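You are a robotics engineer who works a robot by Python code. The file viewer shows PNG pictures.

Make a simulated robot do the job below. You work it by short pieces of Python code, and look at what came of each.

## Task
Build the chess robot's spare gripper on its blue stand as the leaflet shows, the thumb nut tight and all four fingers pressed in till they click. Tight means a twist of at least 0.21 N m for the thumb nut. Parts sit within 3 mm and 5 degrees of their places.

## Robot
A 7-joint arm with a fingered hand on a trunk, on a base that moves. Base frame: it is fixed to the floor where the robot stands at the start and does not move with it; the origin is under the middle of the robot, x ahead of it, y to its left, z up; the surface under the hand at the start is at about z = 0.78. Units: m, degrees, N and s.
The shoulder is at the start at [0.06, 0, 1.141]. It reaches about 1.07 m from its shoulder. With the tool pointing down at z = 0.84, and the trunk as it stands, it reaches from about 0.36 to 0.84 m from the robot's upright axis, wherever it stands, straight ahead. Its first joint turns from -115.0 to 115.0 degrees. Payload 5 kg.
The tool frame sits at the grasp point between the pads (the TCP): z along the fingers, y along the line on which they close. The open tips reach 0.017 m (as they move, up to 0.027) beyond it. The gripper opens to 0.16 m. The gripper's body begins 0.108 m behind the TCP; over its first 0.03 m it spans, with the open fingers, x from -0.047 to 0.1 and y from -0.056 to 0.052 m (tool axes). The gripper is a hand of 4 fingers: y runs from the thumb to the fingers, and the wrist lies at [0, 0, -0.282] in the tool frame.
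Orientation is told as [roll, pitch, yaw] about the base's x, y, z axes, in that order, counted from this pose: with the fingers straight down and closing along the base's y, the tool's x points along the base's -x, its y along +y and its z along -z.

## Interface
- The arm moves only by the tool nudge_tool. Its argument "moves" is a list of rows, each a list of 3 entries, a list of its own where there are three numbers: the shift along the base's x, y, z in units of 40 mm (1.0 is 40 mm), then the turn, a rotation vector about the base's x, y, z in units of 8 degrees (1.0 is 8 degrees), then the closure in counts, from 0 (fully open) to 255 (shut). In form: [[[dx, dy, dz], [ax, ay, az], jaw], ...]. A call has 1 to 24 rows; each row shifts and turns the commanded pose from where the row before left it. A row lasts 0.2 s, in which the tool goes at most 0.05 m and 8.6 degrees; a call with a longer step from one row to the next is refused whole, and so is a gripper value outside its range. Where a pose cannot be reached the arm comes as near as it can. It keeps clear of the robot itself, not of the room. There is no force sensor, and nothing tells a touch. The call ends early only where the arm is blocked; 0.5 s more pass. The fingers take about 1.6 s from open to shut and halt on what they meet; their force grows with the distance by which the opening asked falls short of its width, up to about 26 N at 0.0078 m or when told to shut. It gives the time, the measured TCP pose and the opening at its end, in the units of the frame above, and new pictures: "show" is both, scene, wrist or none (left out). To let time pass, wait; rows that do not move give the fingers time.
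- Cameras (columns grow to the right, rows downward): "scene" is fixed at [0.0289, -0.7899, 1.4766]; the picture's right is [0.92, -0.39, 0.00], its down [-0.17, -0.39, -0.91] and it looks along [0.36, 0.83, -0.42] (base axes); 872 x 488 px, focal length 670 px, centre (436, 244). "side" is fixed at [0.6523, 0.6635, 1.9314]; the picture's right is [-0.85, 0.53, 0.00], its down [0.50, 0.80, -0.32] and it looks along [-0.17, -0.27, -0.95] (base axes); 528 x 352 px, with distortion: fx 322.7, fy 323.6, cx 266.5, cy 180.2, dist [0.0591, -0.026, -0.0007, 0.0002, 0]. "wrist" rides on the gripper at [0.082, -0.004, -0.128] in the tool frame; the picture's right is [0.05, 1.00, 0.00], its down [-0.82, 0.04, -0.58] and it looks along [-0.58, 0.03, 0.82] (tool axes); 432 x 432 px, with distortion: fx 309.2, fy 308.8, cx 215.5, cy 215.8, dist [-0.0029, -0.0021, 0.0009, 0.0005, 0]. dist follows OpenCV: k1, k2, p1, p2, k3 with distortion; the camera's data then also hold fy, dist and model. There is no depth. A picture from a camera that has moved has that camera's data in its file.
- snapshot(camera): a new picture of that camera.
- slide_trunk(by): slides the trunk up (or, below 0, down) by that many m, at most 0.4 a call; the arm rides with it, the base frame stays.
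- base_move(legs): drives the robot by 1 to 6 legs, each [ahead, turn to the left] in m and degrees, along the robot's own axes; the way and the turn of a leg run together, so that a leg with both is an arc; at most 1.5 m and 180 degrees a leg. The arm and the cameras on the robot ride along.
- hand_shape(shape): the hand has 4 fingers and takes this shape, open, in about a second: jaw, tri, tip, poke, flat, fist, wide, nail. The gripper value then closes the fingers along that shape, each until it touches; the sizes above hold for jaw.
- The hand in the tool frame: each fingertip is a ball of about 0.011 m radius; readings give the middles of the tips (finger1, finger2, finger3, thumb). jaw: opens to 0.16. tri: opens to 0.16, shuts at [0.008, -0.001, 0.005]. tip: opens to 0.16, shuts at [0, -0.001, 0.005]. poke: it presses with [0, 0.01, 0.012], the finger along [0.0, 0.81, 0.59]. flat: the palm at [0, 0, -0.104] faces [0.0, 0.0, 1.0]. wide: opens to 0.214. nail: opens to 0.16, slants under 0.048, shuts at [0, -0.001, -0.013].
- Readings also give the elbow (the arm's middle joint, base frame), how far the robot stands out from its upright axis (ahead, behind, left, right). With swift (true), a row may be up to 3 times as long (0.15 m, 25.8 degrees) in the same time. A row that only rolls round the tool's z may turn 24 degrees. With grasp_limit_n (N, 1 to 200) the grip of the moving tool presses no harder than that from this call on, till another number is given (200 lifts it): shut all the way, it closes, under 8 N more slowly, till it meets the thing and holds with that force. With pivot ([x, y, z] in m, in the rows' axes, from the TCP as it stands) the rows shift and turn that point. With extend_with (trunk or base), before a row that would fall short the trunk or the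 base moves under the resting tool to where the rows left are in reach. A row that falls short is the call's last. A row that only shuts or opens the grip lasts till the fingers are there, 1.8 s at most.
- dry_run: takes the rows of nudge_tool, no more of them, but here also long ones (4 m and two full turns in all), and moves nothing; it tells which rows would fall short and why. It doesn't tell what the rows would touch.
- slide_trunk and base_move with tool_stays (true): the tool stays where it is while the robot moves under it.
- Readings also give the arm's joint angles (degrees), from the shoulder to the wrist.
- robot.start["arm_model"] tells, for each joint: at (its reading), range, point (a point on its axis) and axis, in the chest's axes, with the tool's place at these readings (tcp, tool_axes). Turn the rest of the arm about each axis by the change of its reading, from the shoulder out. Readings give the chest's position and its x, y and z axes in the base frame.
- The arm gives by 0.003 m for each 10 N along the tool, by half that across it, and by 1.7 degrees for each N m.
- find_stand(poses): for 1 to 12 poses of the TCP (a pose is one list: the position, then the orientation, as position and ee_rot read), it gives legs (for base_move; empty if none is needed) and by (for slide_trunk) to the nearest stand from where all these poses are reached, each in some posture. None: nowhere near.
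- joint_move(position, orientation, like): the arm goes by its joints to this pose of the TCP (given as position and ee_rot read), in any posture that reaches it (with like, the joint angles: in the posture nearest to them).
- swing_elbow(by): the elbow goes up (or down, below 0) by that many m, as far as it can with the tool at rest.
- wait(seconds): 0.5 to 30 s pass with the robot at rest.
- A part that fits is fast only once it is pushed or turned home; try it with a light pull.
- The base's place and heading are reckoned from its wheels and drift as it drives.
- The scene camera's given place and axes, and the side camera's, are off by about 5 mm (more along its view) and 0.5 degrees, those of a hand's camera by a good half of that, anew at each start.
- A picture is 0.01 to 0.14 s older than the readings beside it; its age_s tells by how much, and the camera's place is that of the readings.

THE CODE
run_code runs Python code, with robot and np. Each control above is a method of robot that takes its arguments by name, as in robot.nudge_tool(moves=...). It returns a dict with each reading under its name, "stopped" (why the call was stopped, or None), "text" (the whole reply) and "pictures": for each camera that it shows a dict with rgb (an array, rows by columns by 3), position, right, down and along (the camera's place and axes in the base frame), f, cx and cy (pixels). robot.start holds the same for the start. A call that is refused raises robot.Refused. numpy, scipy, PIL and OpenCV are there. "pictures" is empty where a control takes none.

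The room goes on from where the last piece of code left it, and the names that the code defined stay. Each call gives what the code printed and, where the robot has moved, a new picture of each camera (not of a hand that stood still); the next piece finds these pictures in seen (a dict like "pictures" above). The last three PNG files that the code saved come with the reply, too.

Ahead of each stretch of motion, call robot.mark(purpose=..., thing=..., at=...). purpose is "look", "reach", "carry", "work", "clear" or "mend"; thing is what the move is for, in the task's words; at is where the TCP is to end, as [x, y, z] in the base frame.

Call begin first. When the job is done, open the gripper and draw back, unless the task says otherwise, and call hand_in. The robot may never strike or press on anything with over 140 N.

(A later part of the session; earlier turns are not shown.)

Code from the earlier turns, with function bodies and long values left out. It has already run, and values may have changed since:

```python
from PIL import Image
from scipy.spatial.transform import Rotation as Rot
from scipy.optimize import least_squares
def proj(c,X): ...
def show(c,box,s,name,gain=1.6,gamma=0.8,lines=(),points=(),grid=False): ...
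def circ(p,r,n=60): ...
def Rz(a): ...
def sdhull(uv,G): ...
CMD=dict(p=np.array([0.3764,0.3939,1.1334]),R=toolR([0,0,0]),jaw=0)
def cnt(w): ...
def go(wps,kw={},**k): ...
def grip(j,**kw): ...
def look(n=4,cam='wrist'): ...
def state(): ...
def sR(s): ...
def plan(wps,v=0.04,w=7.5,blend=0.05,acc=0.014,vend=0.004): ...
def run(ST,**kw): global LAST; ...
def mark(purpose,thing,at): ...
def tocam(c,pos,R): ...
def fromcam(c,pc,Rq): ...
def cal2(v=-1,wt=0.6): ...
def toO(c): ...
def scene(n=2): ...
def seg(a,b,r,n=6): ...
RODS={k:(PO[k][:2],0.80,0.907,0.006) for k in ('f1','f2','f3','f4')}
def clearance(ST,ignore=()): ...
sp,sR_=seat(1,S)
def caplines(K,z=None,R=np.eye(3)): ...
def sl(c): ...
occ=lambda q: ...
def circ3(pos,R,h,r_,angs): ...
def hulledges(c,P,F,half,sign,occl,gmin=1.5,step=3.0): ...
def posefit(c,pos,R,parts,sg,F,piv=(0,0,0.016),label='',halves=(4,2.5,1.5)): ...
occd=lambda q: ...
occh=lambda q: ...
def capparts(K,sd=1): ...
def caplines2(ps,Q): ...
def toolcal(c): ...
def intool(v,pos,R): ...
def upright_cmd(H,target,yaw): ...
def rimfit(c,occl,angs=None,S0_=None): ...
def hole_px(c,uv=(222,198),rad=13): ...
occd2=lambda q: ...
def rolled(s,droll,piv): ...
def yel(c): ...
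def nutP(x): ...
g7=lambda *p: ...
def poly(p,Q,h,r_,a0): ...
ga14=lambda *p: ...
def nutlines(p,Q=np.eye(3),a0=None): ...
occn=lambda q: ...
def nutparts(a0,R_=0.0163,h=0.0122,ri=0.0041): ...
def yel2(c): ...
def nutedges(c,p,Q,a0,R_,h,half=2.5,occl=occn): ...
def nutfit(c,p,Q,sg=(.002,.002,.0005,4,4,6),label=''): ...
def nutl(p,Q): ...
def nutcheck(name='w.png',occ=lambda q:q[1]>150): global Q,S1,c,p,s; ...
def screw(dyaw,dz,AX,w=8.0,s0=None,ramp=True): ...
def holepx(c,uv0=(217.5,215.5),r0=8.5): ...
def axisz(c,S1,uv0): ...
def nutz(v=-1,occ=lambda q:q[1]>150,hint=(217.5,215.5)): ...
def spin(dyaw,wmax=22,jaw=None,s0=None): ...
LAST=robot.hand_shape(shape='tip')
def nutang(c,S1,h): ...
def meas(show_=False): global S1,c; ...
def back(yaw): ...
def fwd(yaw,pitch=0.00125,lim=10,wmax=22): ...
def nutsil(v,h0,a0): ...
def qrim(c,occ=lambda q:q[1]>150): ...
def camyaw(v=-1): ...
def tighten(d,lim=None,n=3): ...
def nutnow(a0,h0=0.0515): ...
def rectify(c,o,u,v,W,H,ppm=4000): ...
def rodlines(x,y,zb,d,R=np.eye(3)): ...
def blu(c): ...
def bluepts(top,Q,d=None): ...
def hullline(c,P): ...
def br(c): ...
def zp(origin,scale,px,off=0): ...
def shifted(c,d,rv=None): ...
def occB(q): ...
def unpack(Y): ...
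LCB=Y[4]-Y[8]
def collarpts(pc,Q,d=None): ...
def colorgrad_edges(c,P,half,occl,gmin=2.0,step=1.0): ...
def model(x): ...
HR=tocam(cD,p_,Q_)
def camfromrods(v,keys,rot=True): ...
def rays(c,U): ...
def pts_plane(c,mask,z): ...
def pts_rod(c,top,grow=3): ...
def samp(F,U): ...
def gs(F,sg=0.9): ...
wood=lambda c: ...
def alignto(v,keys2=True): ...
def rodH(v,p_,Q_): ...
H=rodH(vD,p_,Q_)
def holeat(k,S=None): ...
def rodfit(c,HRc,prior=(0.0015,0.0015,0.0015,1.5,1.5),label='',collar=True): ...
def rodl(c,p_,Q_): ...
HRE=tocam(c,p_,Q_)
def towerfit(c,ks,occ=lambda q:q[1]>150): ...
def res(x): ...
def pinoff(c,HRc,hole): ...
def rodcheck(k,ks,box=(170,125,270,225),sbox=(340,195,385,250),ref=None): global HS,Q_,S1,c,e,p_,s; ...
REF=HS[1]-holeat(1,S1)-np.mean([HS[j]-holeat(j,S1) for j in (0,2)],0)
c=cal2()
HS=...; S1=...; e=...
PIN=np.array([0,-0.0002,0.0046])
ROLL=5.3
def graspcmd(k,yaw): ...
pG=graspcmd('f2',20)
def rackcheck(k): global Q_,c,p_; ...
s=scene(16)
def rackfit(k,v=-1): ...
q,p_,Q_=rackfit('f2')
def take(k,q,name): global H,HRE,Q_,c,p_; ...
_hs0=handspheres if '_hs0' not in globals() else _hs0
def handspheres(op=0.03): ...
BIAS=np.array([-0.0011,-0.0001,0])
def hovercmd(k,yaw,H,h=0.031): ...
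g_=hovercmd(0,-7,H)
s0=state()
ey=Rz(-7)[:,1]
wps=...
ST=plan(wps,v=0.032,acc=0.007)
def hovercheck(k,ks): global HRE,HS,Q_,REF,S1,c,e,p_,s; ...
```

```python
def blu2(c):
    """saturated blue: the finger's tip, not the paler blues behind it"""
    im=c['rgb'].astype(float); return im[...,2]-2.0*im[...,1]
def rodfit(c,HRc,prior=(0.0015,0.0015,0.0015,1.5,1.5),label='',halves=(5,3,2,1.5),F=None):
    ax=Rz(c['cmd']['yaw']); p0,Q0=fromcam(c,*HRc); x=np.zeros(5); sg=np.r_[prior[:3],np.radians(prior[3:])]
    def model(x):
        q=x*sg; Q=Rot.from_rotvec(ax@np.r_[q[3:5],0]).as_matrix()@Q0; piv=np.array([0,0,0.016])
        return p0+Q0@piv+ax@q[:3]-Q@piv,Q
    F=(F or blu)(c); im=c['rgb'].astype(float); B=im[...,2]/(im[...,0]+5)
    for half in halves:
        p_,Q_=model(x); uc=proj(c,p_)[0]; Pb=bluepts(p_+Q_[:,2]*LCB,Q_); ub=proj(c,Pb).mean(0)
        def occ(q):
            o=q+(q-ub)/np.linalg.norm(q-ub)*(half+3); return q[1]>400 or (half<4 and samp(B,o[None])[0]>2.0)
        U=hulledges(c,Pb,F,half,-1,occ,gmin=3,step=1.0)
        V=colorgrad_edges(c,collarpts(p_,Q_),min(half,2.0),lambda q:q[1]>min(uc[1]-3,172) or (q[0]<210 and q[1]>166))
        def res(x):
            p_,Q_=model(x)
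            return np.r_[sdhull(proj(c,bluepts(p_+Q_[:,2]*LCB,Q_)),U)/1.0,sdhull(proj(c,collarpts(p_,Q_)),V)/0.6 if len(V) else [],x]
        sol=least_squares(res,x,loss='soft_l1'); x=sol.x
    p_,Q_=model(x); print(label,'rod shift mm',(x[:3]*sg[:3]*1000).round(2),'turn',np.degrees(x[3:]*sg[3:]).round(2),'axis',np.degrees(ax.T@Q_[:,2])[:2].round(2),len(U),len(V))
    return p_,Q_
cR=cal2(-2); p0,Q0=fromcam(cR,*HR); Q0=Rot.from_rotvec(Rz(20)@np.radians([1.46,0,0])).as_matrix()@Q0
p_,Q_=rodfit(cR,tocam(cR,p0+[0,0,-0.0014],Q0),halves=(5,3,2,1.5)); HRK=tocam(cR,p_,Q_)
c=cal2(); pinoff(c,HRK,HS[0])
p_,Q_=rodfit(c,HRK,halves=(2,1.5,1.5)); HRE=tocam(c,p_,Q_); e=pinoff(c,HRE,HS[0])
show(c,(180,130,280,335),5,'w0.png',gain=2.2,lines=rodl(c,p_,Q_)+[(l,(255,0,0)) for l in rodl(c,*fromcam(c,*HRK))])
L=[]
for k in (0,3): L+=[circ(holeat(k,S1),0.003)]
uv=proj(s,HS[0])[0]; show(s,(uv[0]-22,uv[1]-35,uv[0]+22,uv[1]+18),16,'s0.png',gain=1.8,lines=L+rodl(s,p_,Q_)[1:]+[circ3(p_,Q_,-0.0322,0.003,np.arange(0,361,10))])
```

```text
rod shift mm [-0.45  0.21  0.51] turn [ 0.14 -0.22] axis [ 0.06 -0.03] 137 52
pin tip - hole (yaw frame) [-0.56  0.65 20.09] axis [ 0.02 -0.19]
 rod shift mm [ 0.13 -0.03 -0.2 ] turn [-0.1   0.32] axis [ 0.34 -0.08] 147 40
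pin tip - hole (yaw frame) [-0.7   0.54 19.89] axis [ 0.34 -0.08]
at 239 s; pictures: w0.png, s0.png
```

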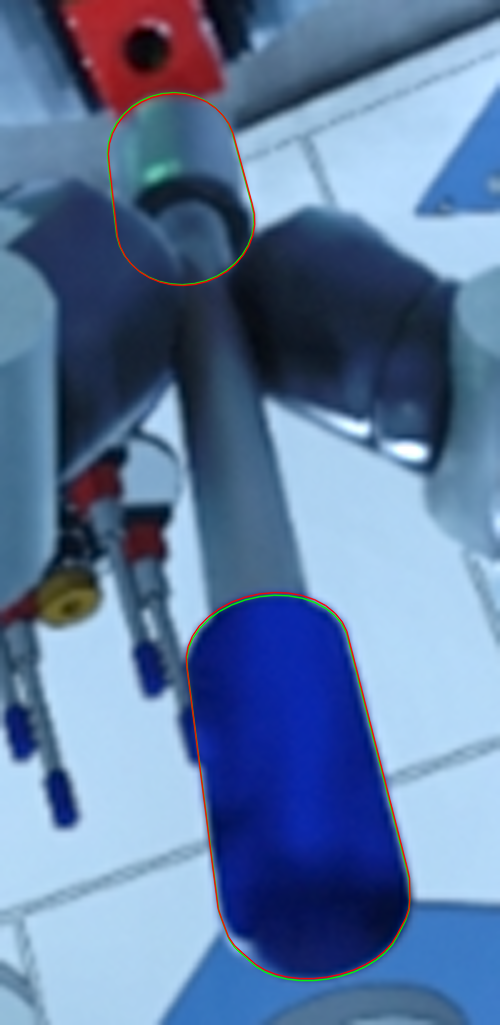

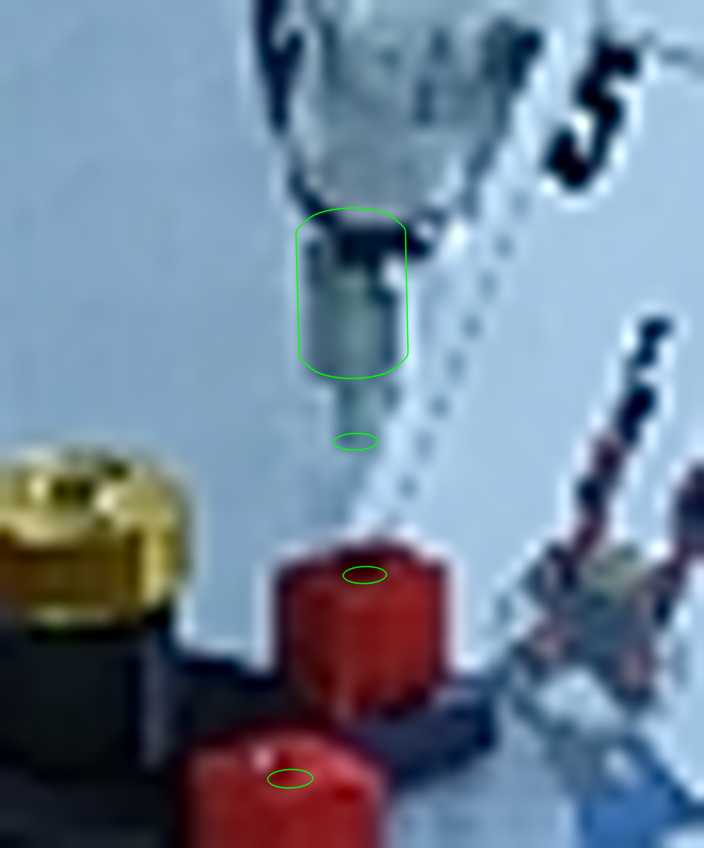

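```python
BIAS=np.array([-0.00095,-0.0001,0])
def lower(k,name,zleft=0.0035):
    ax=Rz(CMD['yaw']); d_=(-e+ax@BIAS)*[1,1,0]; dz=-(e[2]-zleft)
    s0=state(); mark('carry',name,s0[:3]+d_+[0,0,dz])
    go([dict(dp=d_+[0,0,dz*0.5],blend=0.004),dict(dp=[0,0,dz*0.5])],v=0.006,acc=0.003,vend=0.002)
def rodcheck(k,ks,halves=(3,2,1.5),dz=0,prior=(0.0015,0.0015,0.0015,1.5,1.5)):
    global c,p_,Q_,S1,HS,s,e,e0
    look(8); c=cal2(); p0,Q0=fromcam(c,*HRE); p_,Q_=rodfit(c,tocam(c,p0+[0,0,dz],Q0),halves=halves,prior=prior); S1,HS=towerfit(c,ks)
    hole=holeat(k,S1)+(np.mean([HS[j]-holeat(j,S1) for j in ks],0) if len(ks) else 0)+REF
    e0=pinoff(c,HRE,hole); e=pinoff(c,tocam(c,p_,Q_),hole)
    a=show(c,(175,125,265,215),8,None,gain=2.2,lines=rodl(c,p_,Q_)+[(circ(hole,0.003),(255,255,0))])
    b=show(c,(195,230,285,350),6,None,gain=2.2,lines=rodl(c,p_,Q_))
    Image.fromarray(np.hstack([a,b])).save('w0.png')
    s=scene(16); uv=proj(s,hole)[0]; show(s,(uv[0]-22,uv[1]-30,uv[0]+22,uv[1]+15),16,'s0.png',gain=1.8)
lower(0,'second finger into the far jaw'); rodcheck(0,(3,))
```

```text
4 rows
t 240.5 pos [0.4923, 0.5139, 0.9441] rot [5.4, -0.1, -7.2] err mm [2.3 0.9 1.2] deg [ 0.19  0.19 -0.2 ] w 0.0046 stopped None
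   tips [-0.0004, 0.0121, 0.0062] [0.0006, -0.014, 0.0037] joints [-15.0, 17.7, 5.8, 121.8, -7.6, 42.9, -61.5] chest [0.0699, 0.2208, 1.1417]
 rod shift mm [ 0.03  0.07 -0.04] turn [ 0.07 -0.01] axis [ 0.28 -0.2 ] 176 49
  hole 3 px [ 99.37 107.63] r mm 3.72 minus model [0.17 0.17 0.  ]
pin tip - hole (yaw frame) [-0.39  0.15  3.71] axis [ 0.29 -0.12]
pin tip - hole (yaw frame) [-0.34  0.28  3.67] axis [ 0.28 -0.2 ]
at 241 s; pictures: scene, wrist, side, w0.png, s0.png
```

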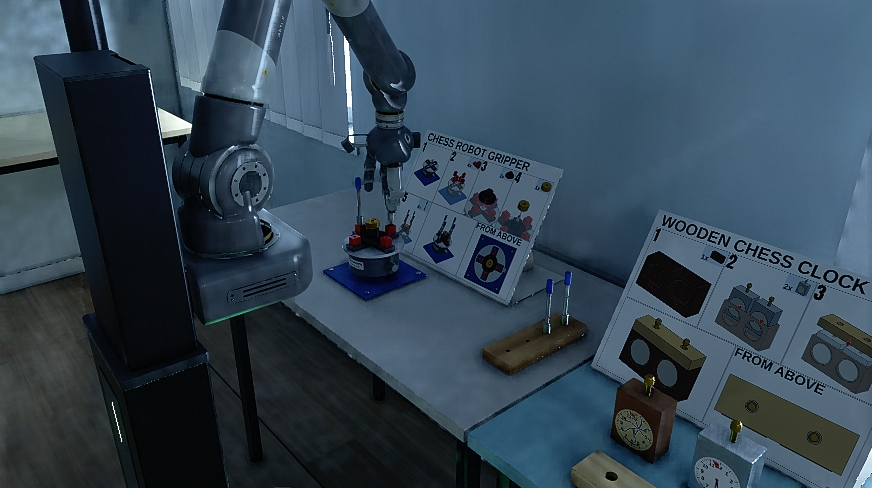

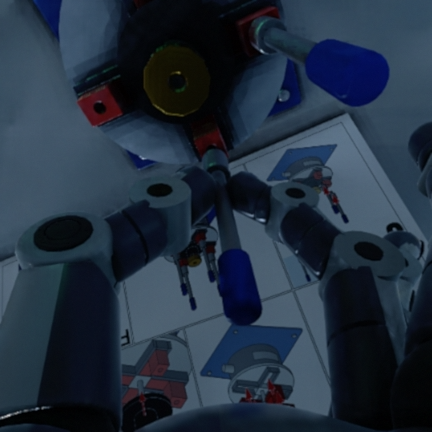

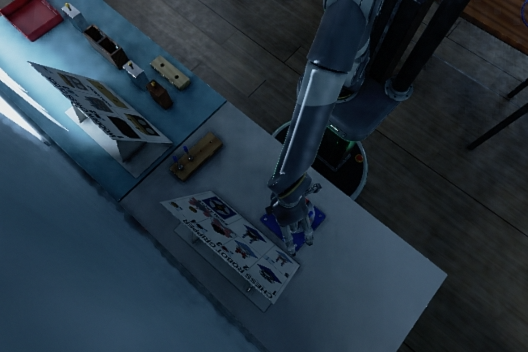

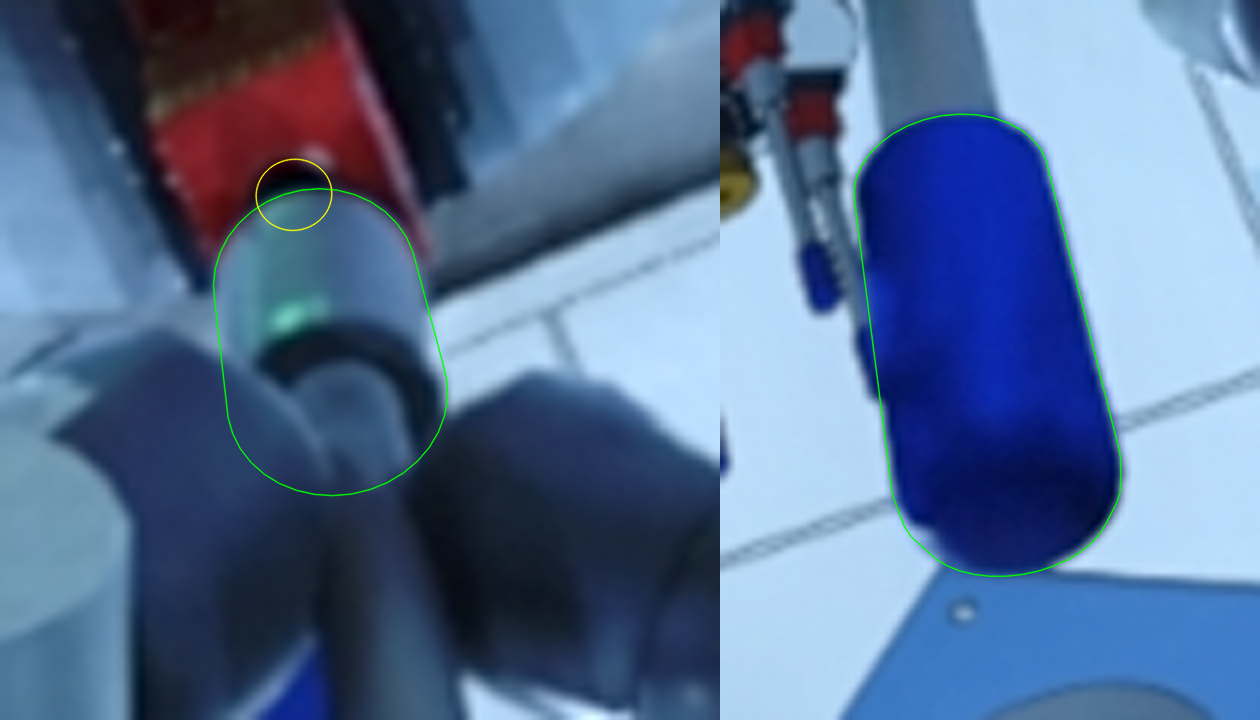

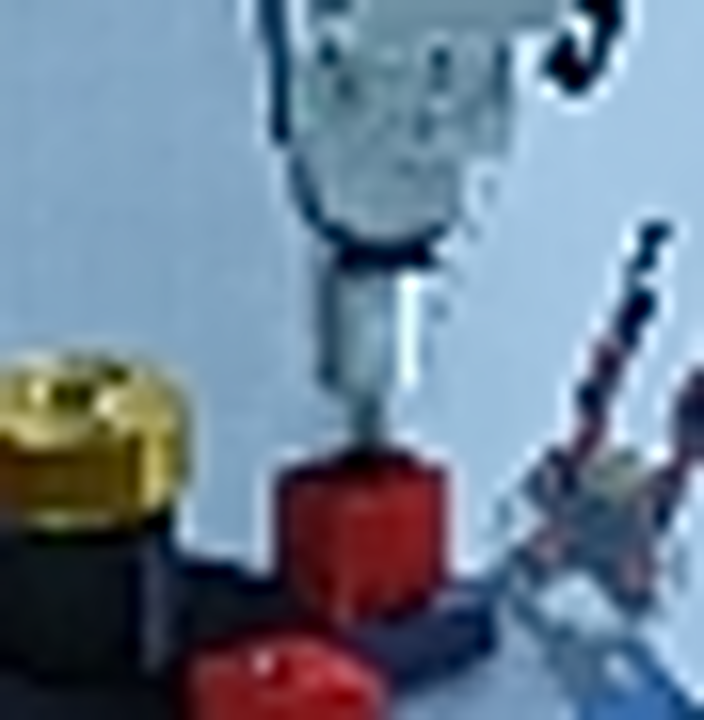

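```python
def enter(name,depth=0.005):
    ax=Rz(CMD['yaw']); d_=(-0.5*(e+e0)+ax@BIAS)*[1,1,0]; dz=-(e[2]+depth); print('correction',(d_@ax*1000).round(2))
    s0=state(); mark('carry',name,s0[:3]+d_+[0,0,dz])
    s1=s0.copy(); s1[:3]+=d_+[0,0,-0.0007]; s2=s1.copy(); s2[2]-=0.0008
    n=int(np.ceil(abs(dz+0.0015)/0.002)); ST=np.tile(s2,(n,1)); ST[:,2]+=(dz+0.0015)*np.arange(1,n+1)/n
    run(np.vstack([s1,s2,ST]))
enter('second finger into the far jaw'); rodcheck(0,(3,))
```

```text
correction [-0.59 -0.31  0.  ]
t 242.0 pos [0.4929, 0.5132, 0.9356] rot [5.4, -0.1, -7.2] err mm [3.5 0.4 1.4] deg [ 0.19  0.19 -0.2 ] w 0.0046 stopped None
   tips [-0.0004, 0.0121, 0.0062] [0.0006, -0.014, 0.0037] joints [-15.1, 18.7, 5.8, 122.1, -7.2, 41.4, -61.1] chest [0.07, 0.221, 1.1417]
 rod shift mm [ 0.32  0.04 -0.47] turn [-0.75  1.78] axis [2.05 0.59] 189 54
  hole 3 px [ 95.23 112.46] r mm 3.7 minus model [0.2  0.11 0.  ]
pin tip - hole (yaw frame) [-0.25  0.39 -5.47] axis [ 0.28 -0.16]
pin tip - hole (yaw frame) [-1.42 -0.2  -5.9 ] axis [2.05 0.59]
at 242 s; pictures: scene, wrist, side, w0.png, s0.png
```

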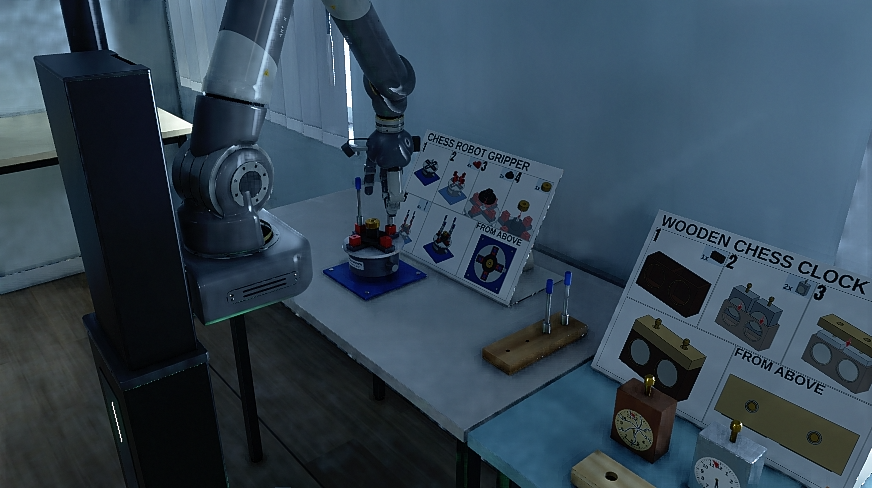

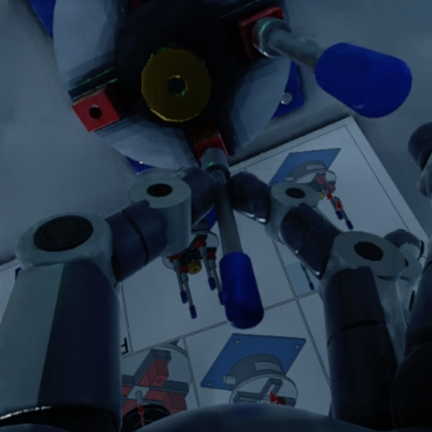

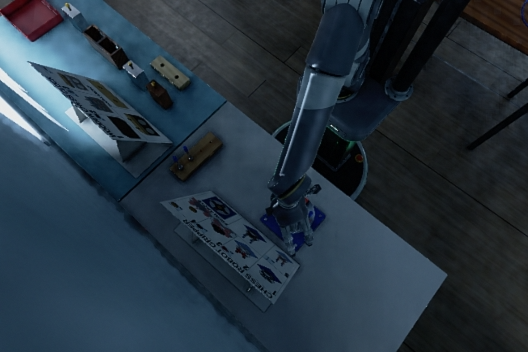

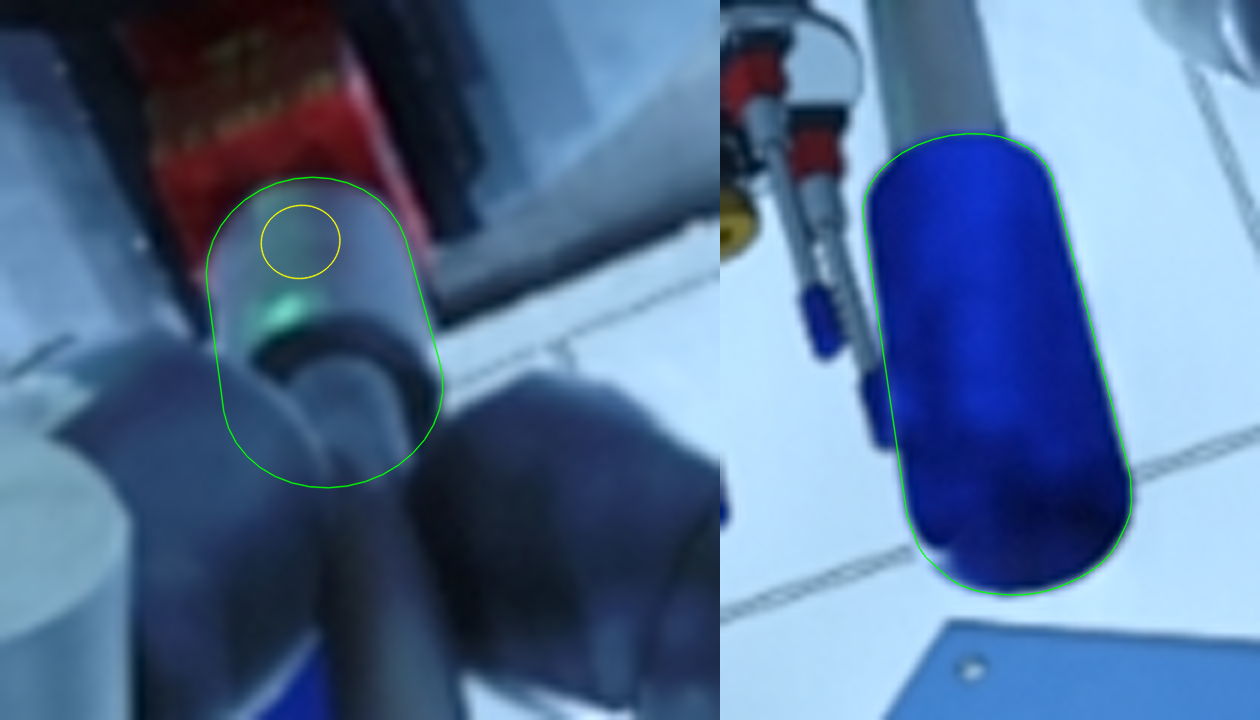

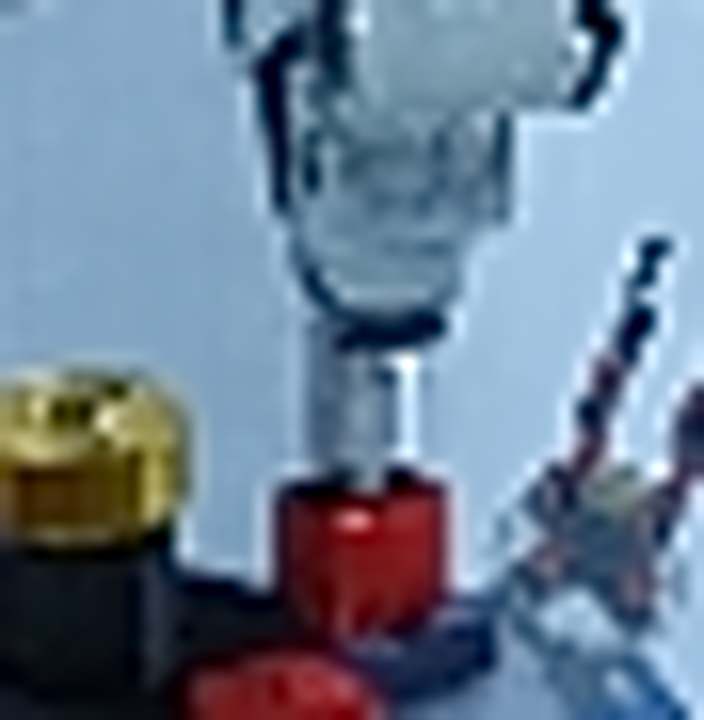

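```python
def push(name,extra=0.002):
    ax=Rz(CMD['yaw']); a=(ax.T@Q_[:,2])[:2]-np.radians([0.3,0]); d_=ax@np.r_[-a*0.045,0]
    if np.linalg.norm(d_)<0.0003: d_=d_*0
    dz=-(e[2]+0.0104)-extra; print('shift',(d_@ax*1000).round(2),'dz',round(dz*1000,1))
    s0=state(); mark('work',name+', press it in till it clicks',s0[:3]+d_+[0,0,dz])
    s1=s0.copy(); s1[:3]+=d_+[0,0,-0.001]
    n=int(np.ceil(abs(dz+0.001)/0.002)); ST=np.tile(s1,(n,1)); ST[:,2]+=(dz+0.001)*np.arange(1,n+1)/n
    run(np.vstack([s1,ST]),grasp_limit_n=200)
push('second finger'); rodcheck(0,(3,))
```

```text
shift [-1.38 -0.46  0.  ] dz -6.5
t 243.0 pos [0.4908, 0.5126, 0.9309] rot [5.4, -0.1, -7.2] err mm [2.8 0.1 3.2] deg [ 0.19  0.19 -0.2 ] w 0.0046 stopped None
   tips [-0.0004, 0.0121, 0.0062] [0.0005, -0.012, 0.0033] joints [-15.1, 19.1, 5.9, 122.5, -6.9, 40.4, -60.7] chest [0.0697, 0.2207, 1.1418]
 rod shift mm [0.51 0.5  0.38] turn [-1.24  0.37] axis [0.56 1.03] 189 46
  hole 3 px [ 95.   118.81] r mm 3.64 minus model [0.09 0.11 0.  ]
pin tip - hole (yaw frame) [ -2.12  -0.17 -10.01] axis [ 0.19 -0.21]
pin tip - hole (yaw frame) [-1.92 -0.72 -9.62] axis [0.56 1.03]
at 243 s; pictures: scene, wrist, side, w0.png, s0.png
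```

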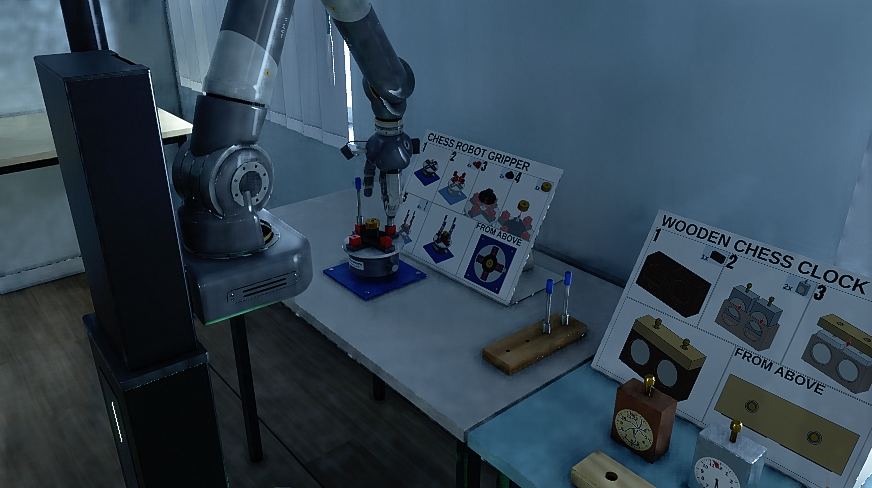

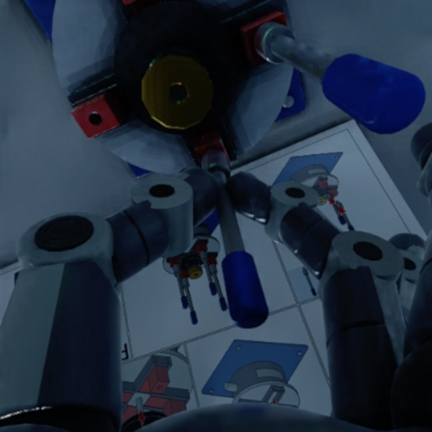

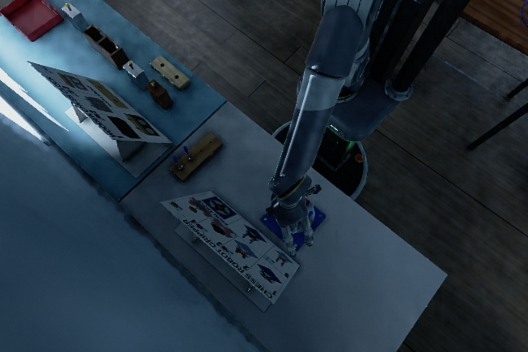

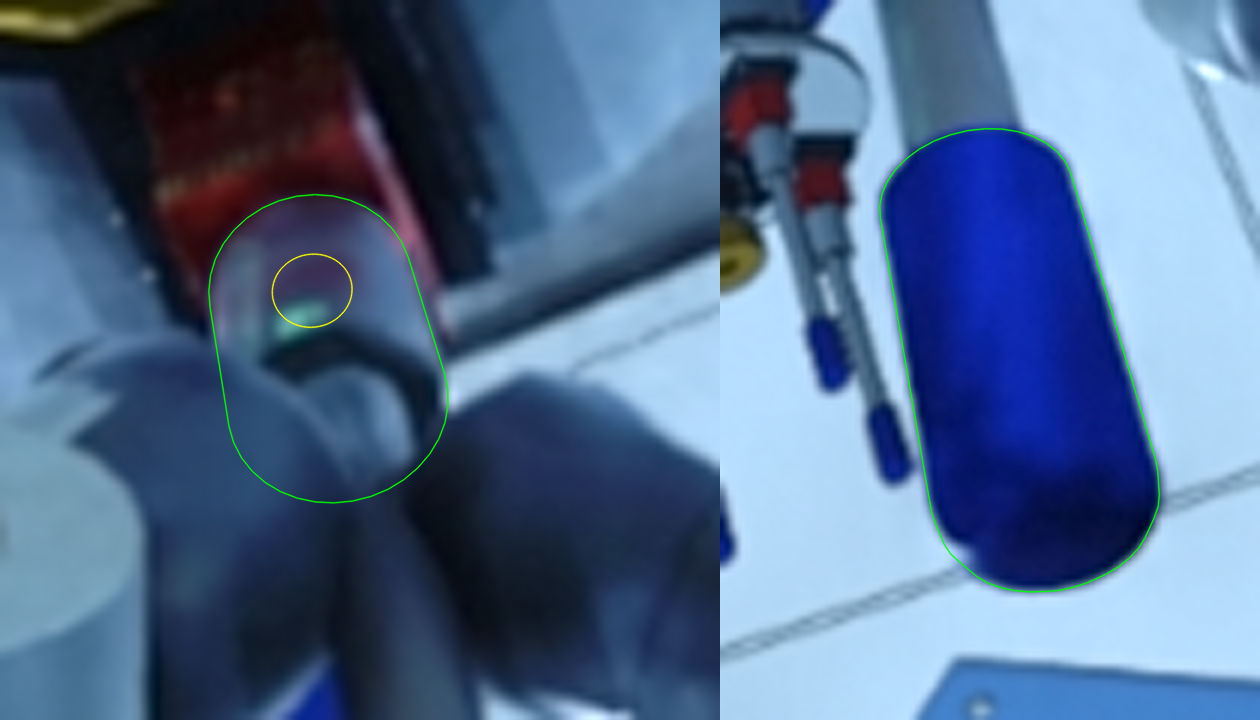

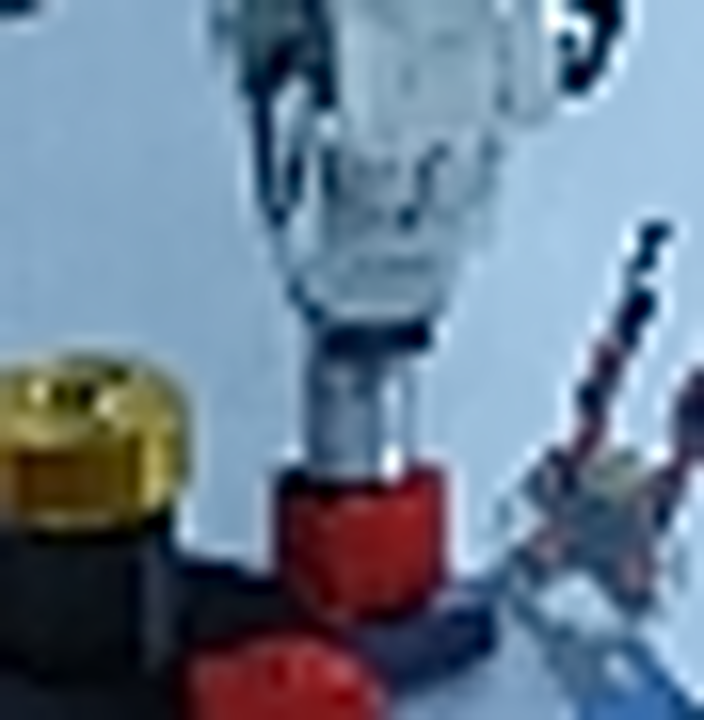

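```python
def press(name,dz=-0.0065):
    ax=Rz(CMD['yaw']); a=(ax.T@Q_[:,2])[:2]-np.radians([0.3,0]); d_=ax@np.r_[-a*0.035,0]
    if np.linalg.norm(d_)<0.0004: d_=d_*0
    s0=state(); mark('work',name+', press it in till it clicks',s0[:3]+d_+[0,0,dz])
    go([dict(dp=d_+[0,0,dz])],v=0.002,acc=0.002,vend=0.002)
sQ=scene(24)
press('second finger'); rodcheck(0,(3,),dz=0.001)
sP=scene(24)
Image.fromarray(np.hstack([show(x_,(375,205,405,250),18,None,gain=1.8) for x_ in (sQ,sP)])).save('s0.png')
```

```text
4 rows
t 244.0 pos [0.4917, 0.5122, 0.9287] rot [5.7, -0.3, -7.3] err mm [4.  0.3 7.5] deg [ 0.46 -0.04 -0.3 ] w 0.0052 stopped None
   tips [-0.0004, 0.0121, 0.0062] [0.0005, -0.012, 0.0033] joints [-14.9, 19.2, 6.0, 122.8, -6.6, 39.6, -60.8] chest [0.0687, 0.2199, 1.1413]
 rod shift mm [0.46 0.82 0.6 ] turn [-0.98  0.4 ] axis [0.49 0.6 ] 192 51
  hole 3 px [ 94.91 120.21] r mm 3.65 minus model [0.19 0.12 0.  ]
pin tip - hole (yaw frame) [ -2.1   -0.63 -12.37] axis [ 0.09 -0.38]
pin tip - hole (yaw frame) [ -1.98  -0.64 -10.77] axis [0.49 0.6 ]
at 244 s; pictures: scene, wrist, side, w0.png, s0.png
```

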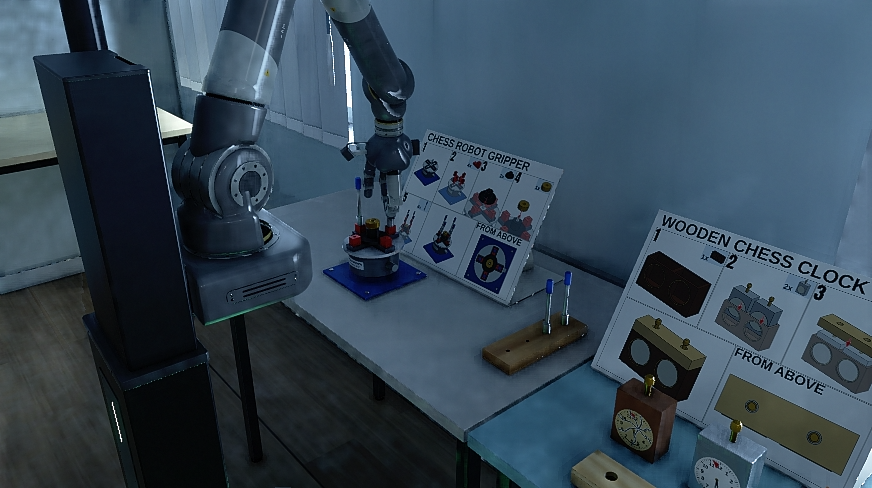

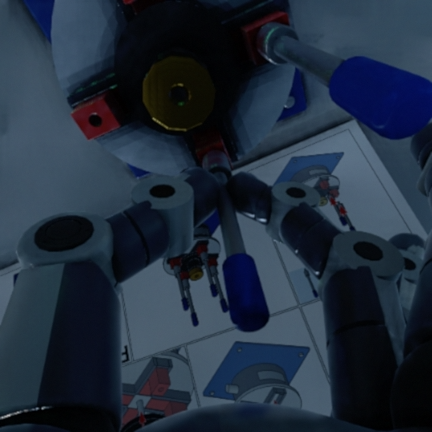

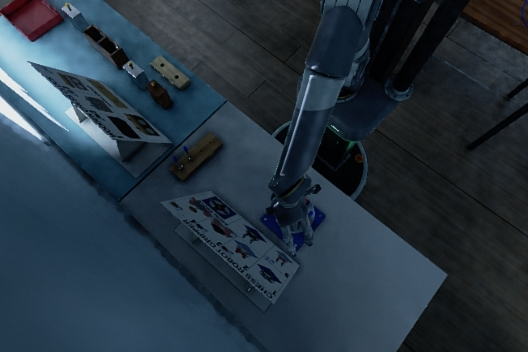

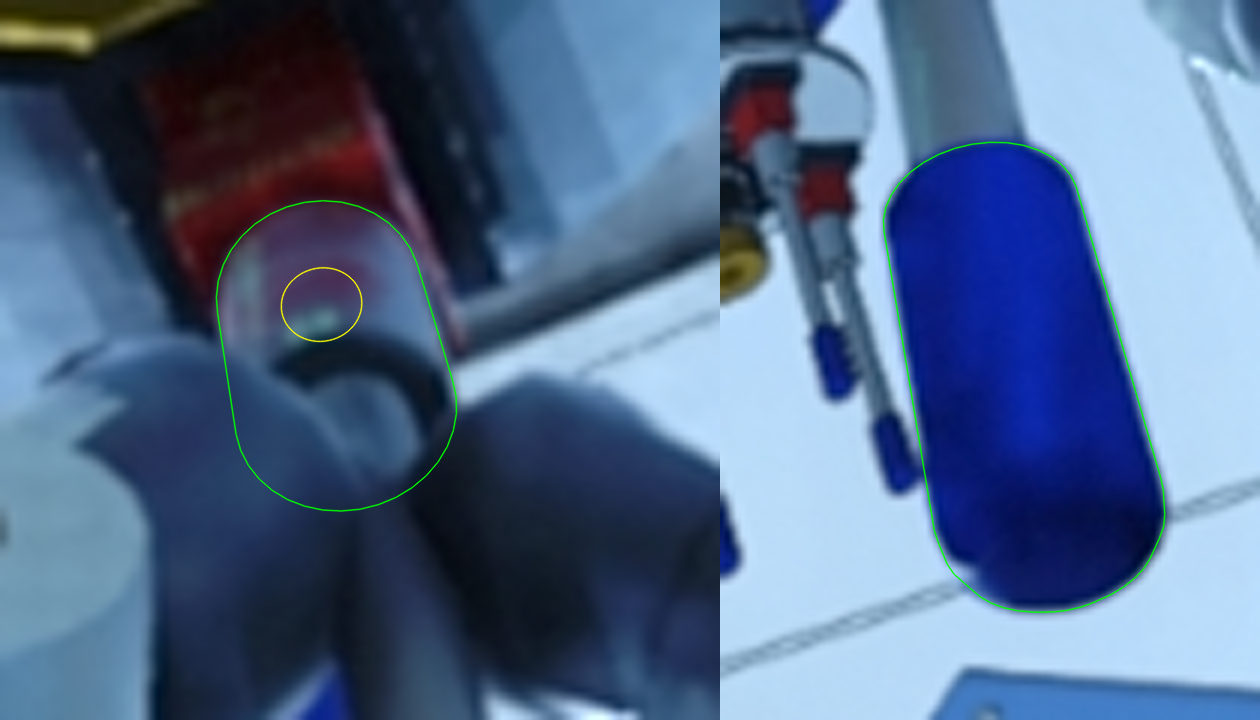

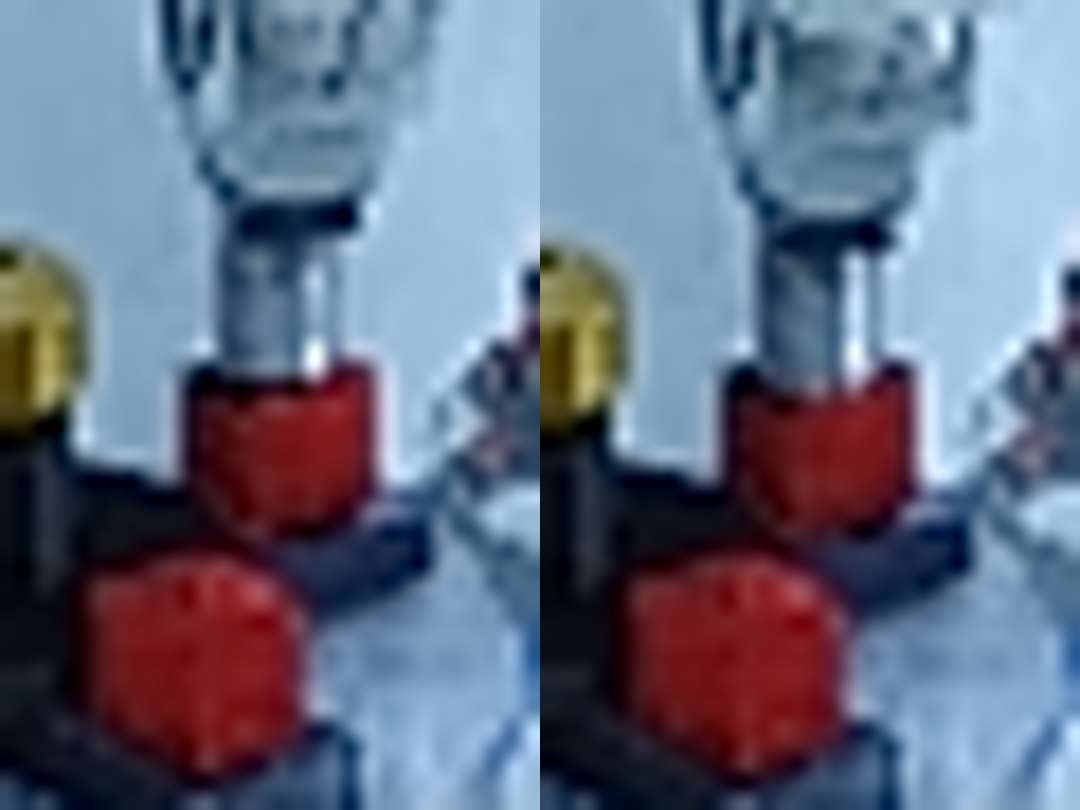

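```python
def pull(name,k,ks):
    global sR_
    over=max(LAST['position'][2]-CMD['p'][2]-0.0012,0.003); print('unload',over)
    s0=state(); mark('work',name+', light pull to check it',s0[:3]+[0,0,over+0.006])
    go([dict(dp=[0,0,over])],v=0.004,acc=0.004,vend=0.003)
    s0=state()
    run(np.vstack([s0,s0,plan([dict(dp=[0,0,0.006])],v=0.002,acc=0.002,vend=0.002)]),grasp_limit_n=3)
    rodcheck(k,ks,halves=(6,4,2,1.5),dz=-0.002,prior=(0.0015,0.0015,0.004,1.5,1.5))
    sR_=scene(24)
pull('second finger',0,(3,))
Image.fromarray(np.hstack([show(x_,(375,205,405,250),14,None,gain=1.8) for x_ in (sQ,sP,sR_)])).save('s0.png')
show(c,(225,10,325,100),9,'w.png',gain=2.5)
```

```text
unload 0.0062543178039916394
2 rows
t 244.6 pos [0.4898, 0.5131, 0.9294] rot [5.4, -0.1, -7.4] err mm [2.1 1.2 1.9] deg [ 0.19  0.19 -0.4 ] w 0.0051 stopped None
   tips [-0.0004, 0.0121, 0.0062] [0.0005, -0.012, 0.0033] joints [-14.9, 19.0, 6.0, 122.8, -6.7, 40.0, -60.8] chest [0.07, 0.2208, 1.1405]
t 246.3 pos [0.4895, 0.5131, 0.9336] rot [5.3, 0.0, -7.4] err mm [1.8 1.2 0.1] deg [ 0.1  0.3 -0.4] w 0.0032 stopped None
   tips [0.0004, 0.013, 0.0074] [-0.0001, -0.0137, 0.0032] joints [-15.0, 18.6, 6.0, 122.6, -7.1, 40.8, -60.9] chest [0.0702, 0.221, 1.1407]
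 rod shift mm [0.02 0.19 0.51] turn [ 0.3  -1.55] axis [-1.28 -0.42] 181 51
  hole 3 px [ 98.49 118.45] r mm 3.66 minus model [0.32 0.09 0.  ]
pin tip - hole (yaw frame) [-2.99 -1.26 -7.48] axis [ 0.27 -0.12]
pin tip - hole (yaw frame) [-1.67 -0.82 -8.95] axis [-1.28 -0.42]
at 246 s; pictures: scene, wrist, side, w0.png, s0.png, w.png
```

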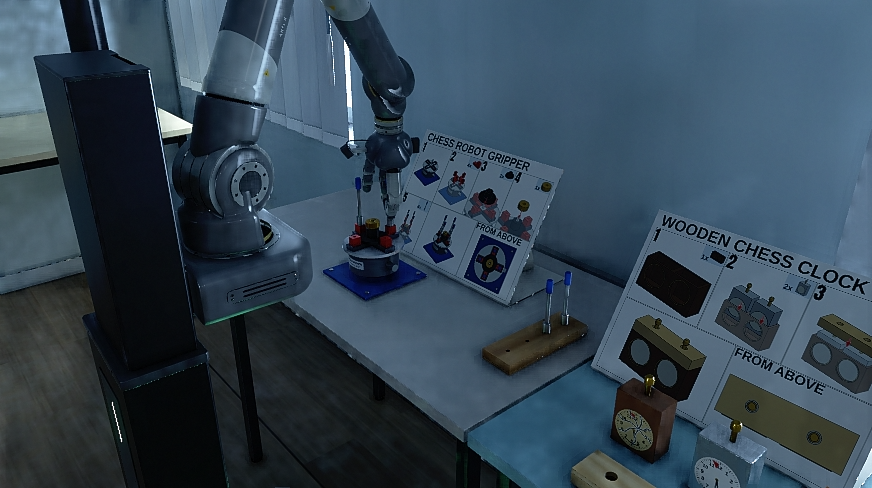

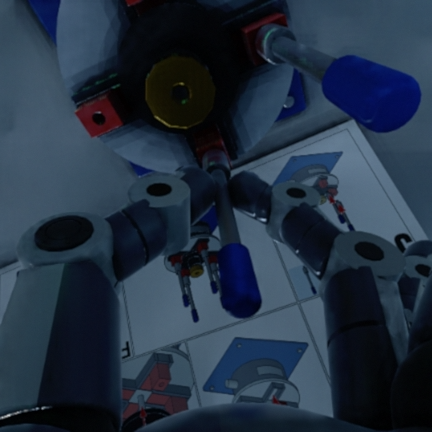

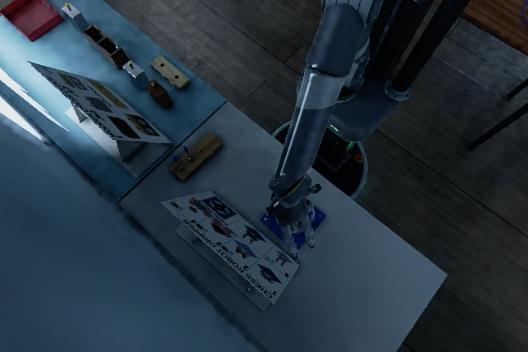

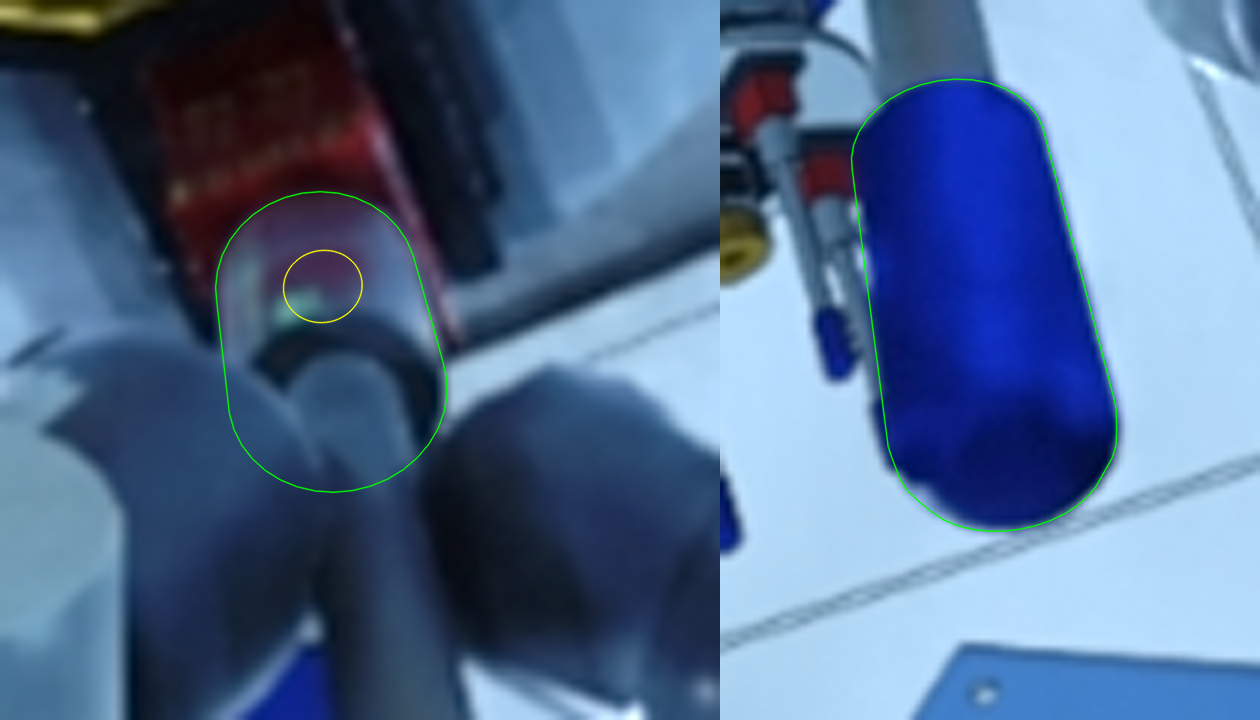

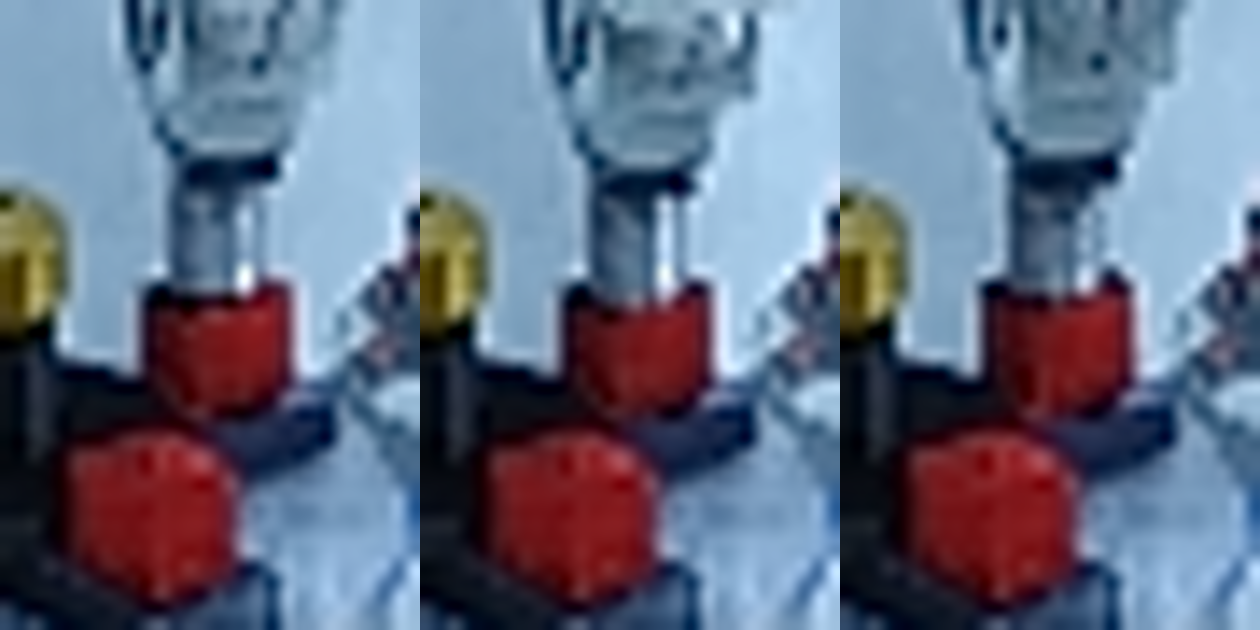

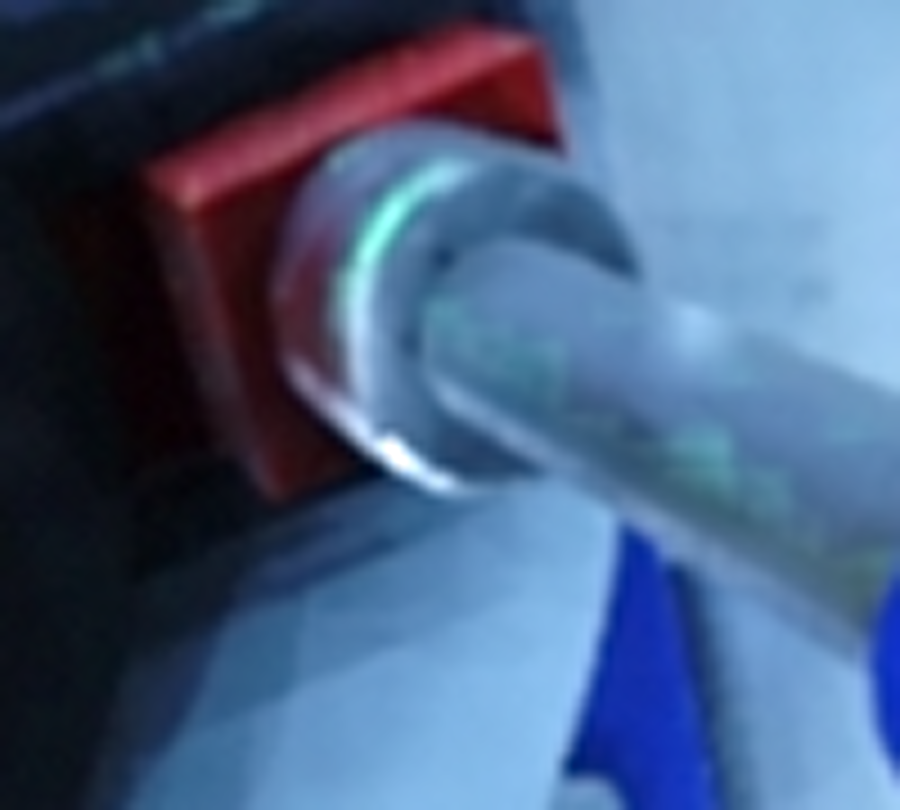

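```python
RODS['p0']=(holeat(0)[:2],0.888,0.994,0.006)
def leave_and_reach(name_done,k,yaw,name,go_=True,back=(0,0)):
    global pG,ST
    pG=graspcmd(k,yaw)+Rz(yaw)@np.array([0,-0.0009,0])
    s0=state(); up=np.r_[s0[:2],1.045]
    wps=[dict(p=up,blend=0.02),dict(p=pG+[0,0.002,0.135],yaw=yaw,tilt=0,roll=ROLL,blend=0.035),dict(p=pG+[0,0,0.05],blend=0.03),dict(p=pG)]
    j0=CMD['jaw']; CMD['jaw']=cnt(0.034)
    ST=plan(wps,v=0.034,w=8.2,acc=0.009); print(len(ST)); print(ST[:7,:4].round(3)); m=clearance(ST); CMD['jaw']=j0
    if not go_ or m<0.007: print('not run'); return False
    mark('clear',name_done+', let go',up)
    grip(cnt(0.034))
    mark('reach',name+' in the rack',pG)
    run(ST); look(8); return True
if leave_and_reach('second finger','f3',36,'third finger'):
    q,p_,Q_=rackfit('f3')
    s=scene(24); show(s,(335,170,410,260),10,'s0.png',gain=1.8)
```

```text
23
[[ 0.488  0.512  0.942 -7.   ]
 [ 0.488  0.512  0.958 -7.   ]
 [ 0.488  0.512  0.984 -7.   ]
 [ 0.488  0.512  1.016 -7.   ]
 [ 0.493  0.5    1.042 -5.719]
 [ 0.505  0.47   1.038 -2.437]
 [ 0.517  0.439  1.033  0.839]]
clearance mm (row, sphere): {'clock': (40, 22, 12), 'post': (32, 0, 21), 'disc': (56, 0, 21), 'tower0': (36, 0, 21), 'tower1': (58, 0, 36), 'tower3': (40, 0, 21), 'f3': (9, 22, 4), 'f4': (23, 22, 4), 'p1': (24, 0, 64), 'p0': (8, 0, 36)}
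t 247.7 pos [0.49, 0.513, 0.9344] rot [5.3, 0.0, -7.4] err mm [2.3 1.1 0.9] deg [ 0.1  0.3 -0.4] w 0.035 stopped None
   tips [-0.0002, 0.0273, 0.0064] [0.0003, -0.0306, 0.0037] joints [-14.9, 18.5, 6.0, 122.6, -7.1, 41.0, -60.9] chest [0.0701, 0.2209, 1.1407]
t 252.7 pos [0.6517, 0.113, 0.8439] rot [5.1, 0.1, 35.6] err mm [0.8 0.5 0.6] deg [-0.22 -0.04 -0.4 ] w 0.0354 stopped None
   tips [-0.0002, 0.0273, 0.0064] [0.0003, -0.0306, 0.0037] joints [27.4, 41.0, -2.6, 100.5, -5.9, 49.8, -159.0] chest [0.0702, 0.2206, 1.1409]
shift [-1.84 -1.39  0.58] shaft at pinch level [ 0.34 -0.93  4.6 ] over collar top 14.7
at 253 s; pictures: scene, wrist, side, w0.png, s0.png
```

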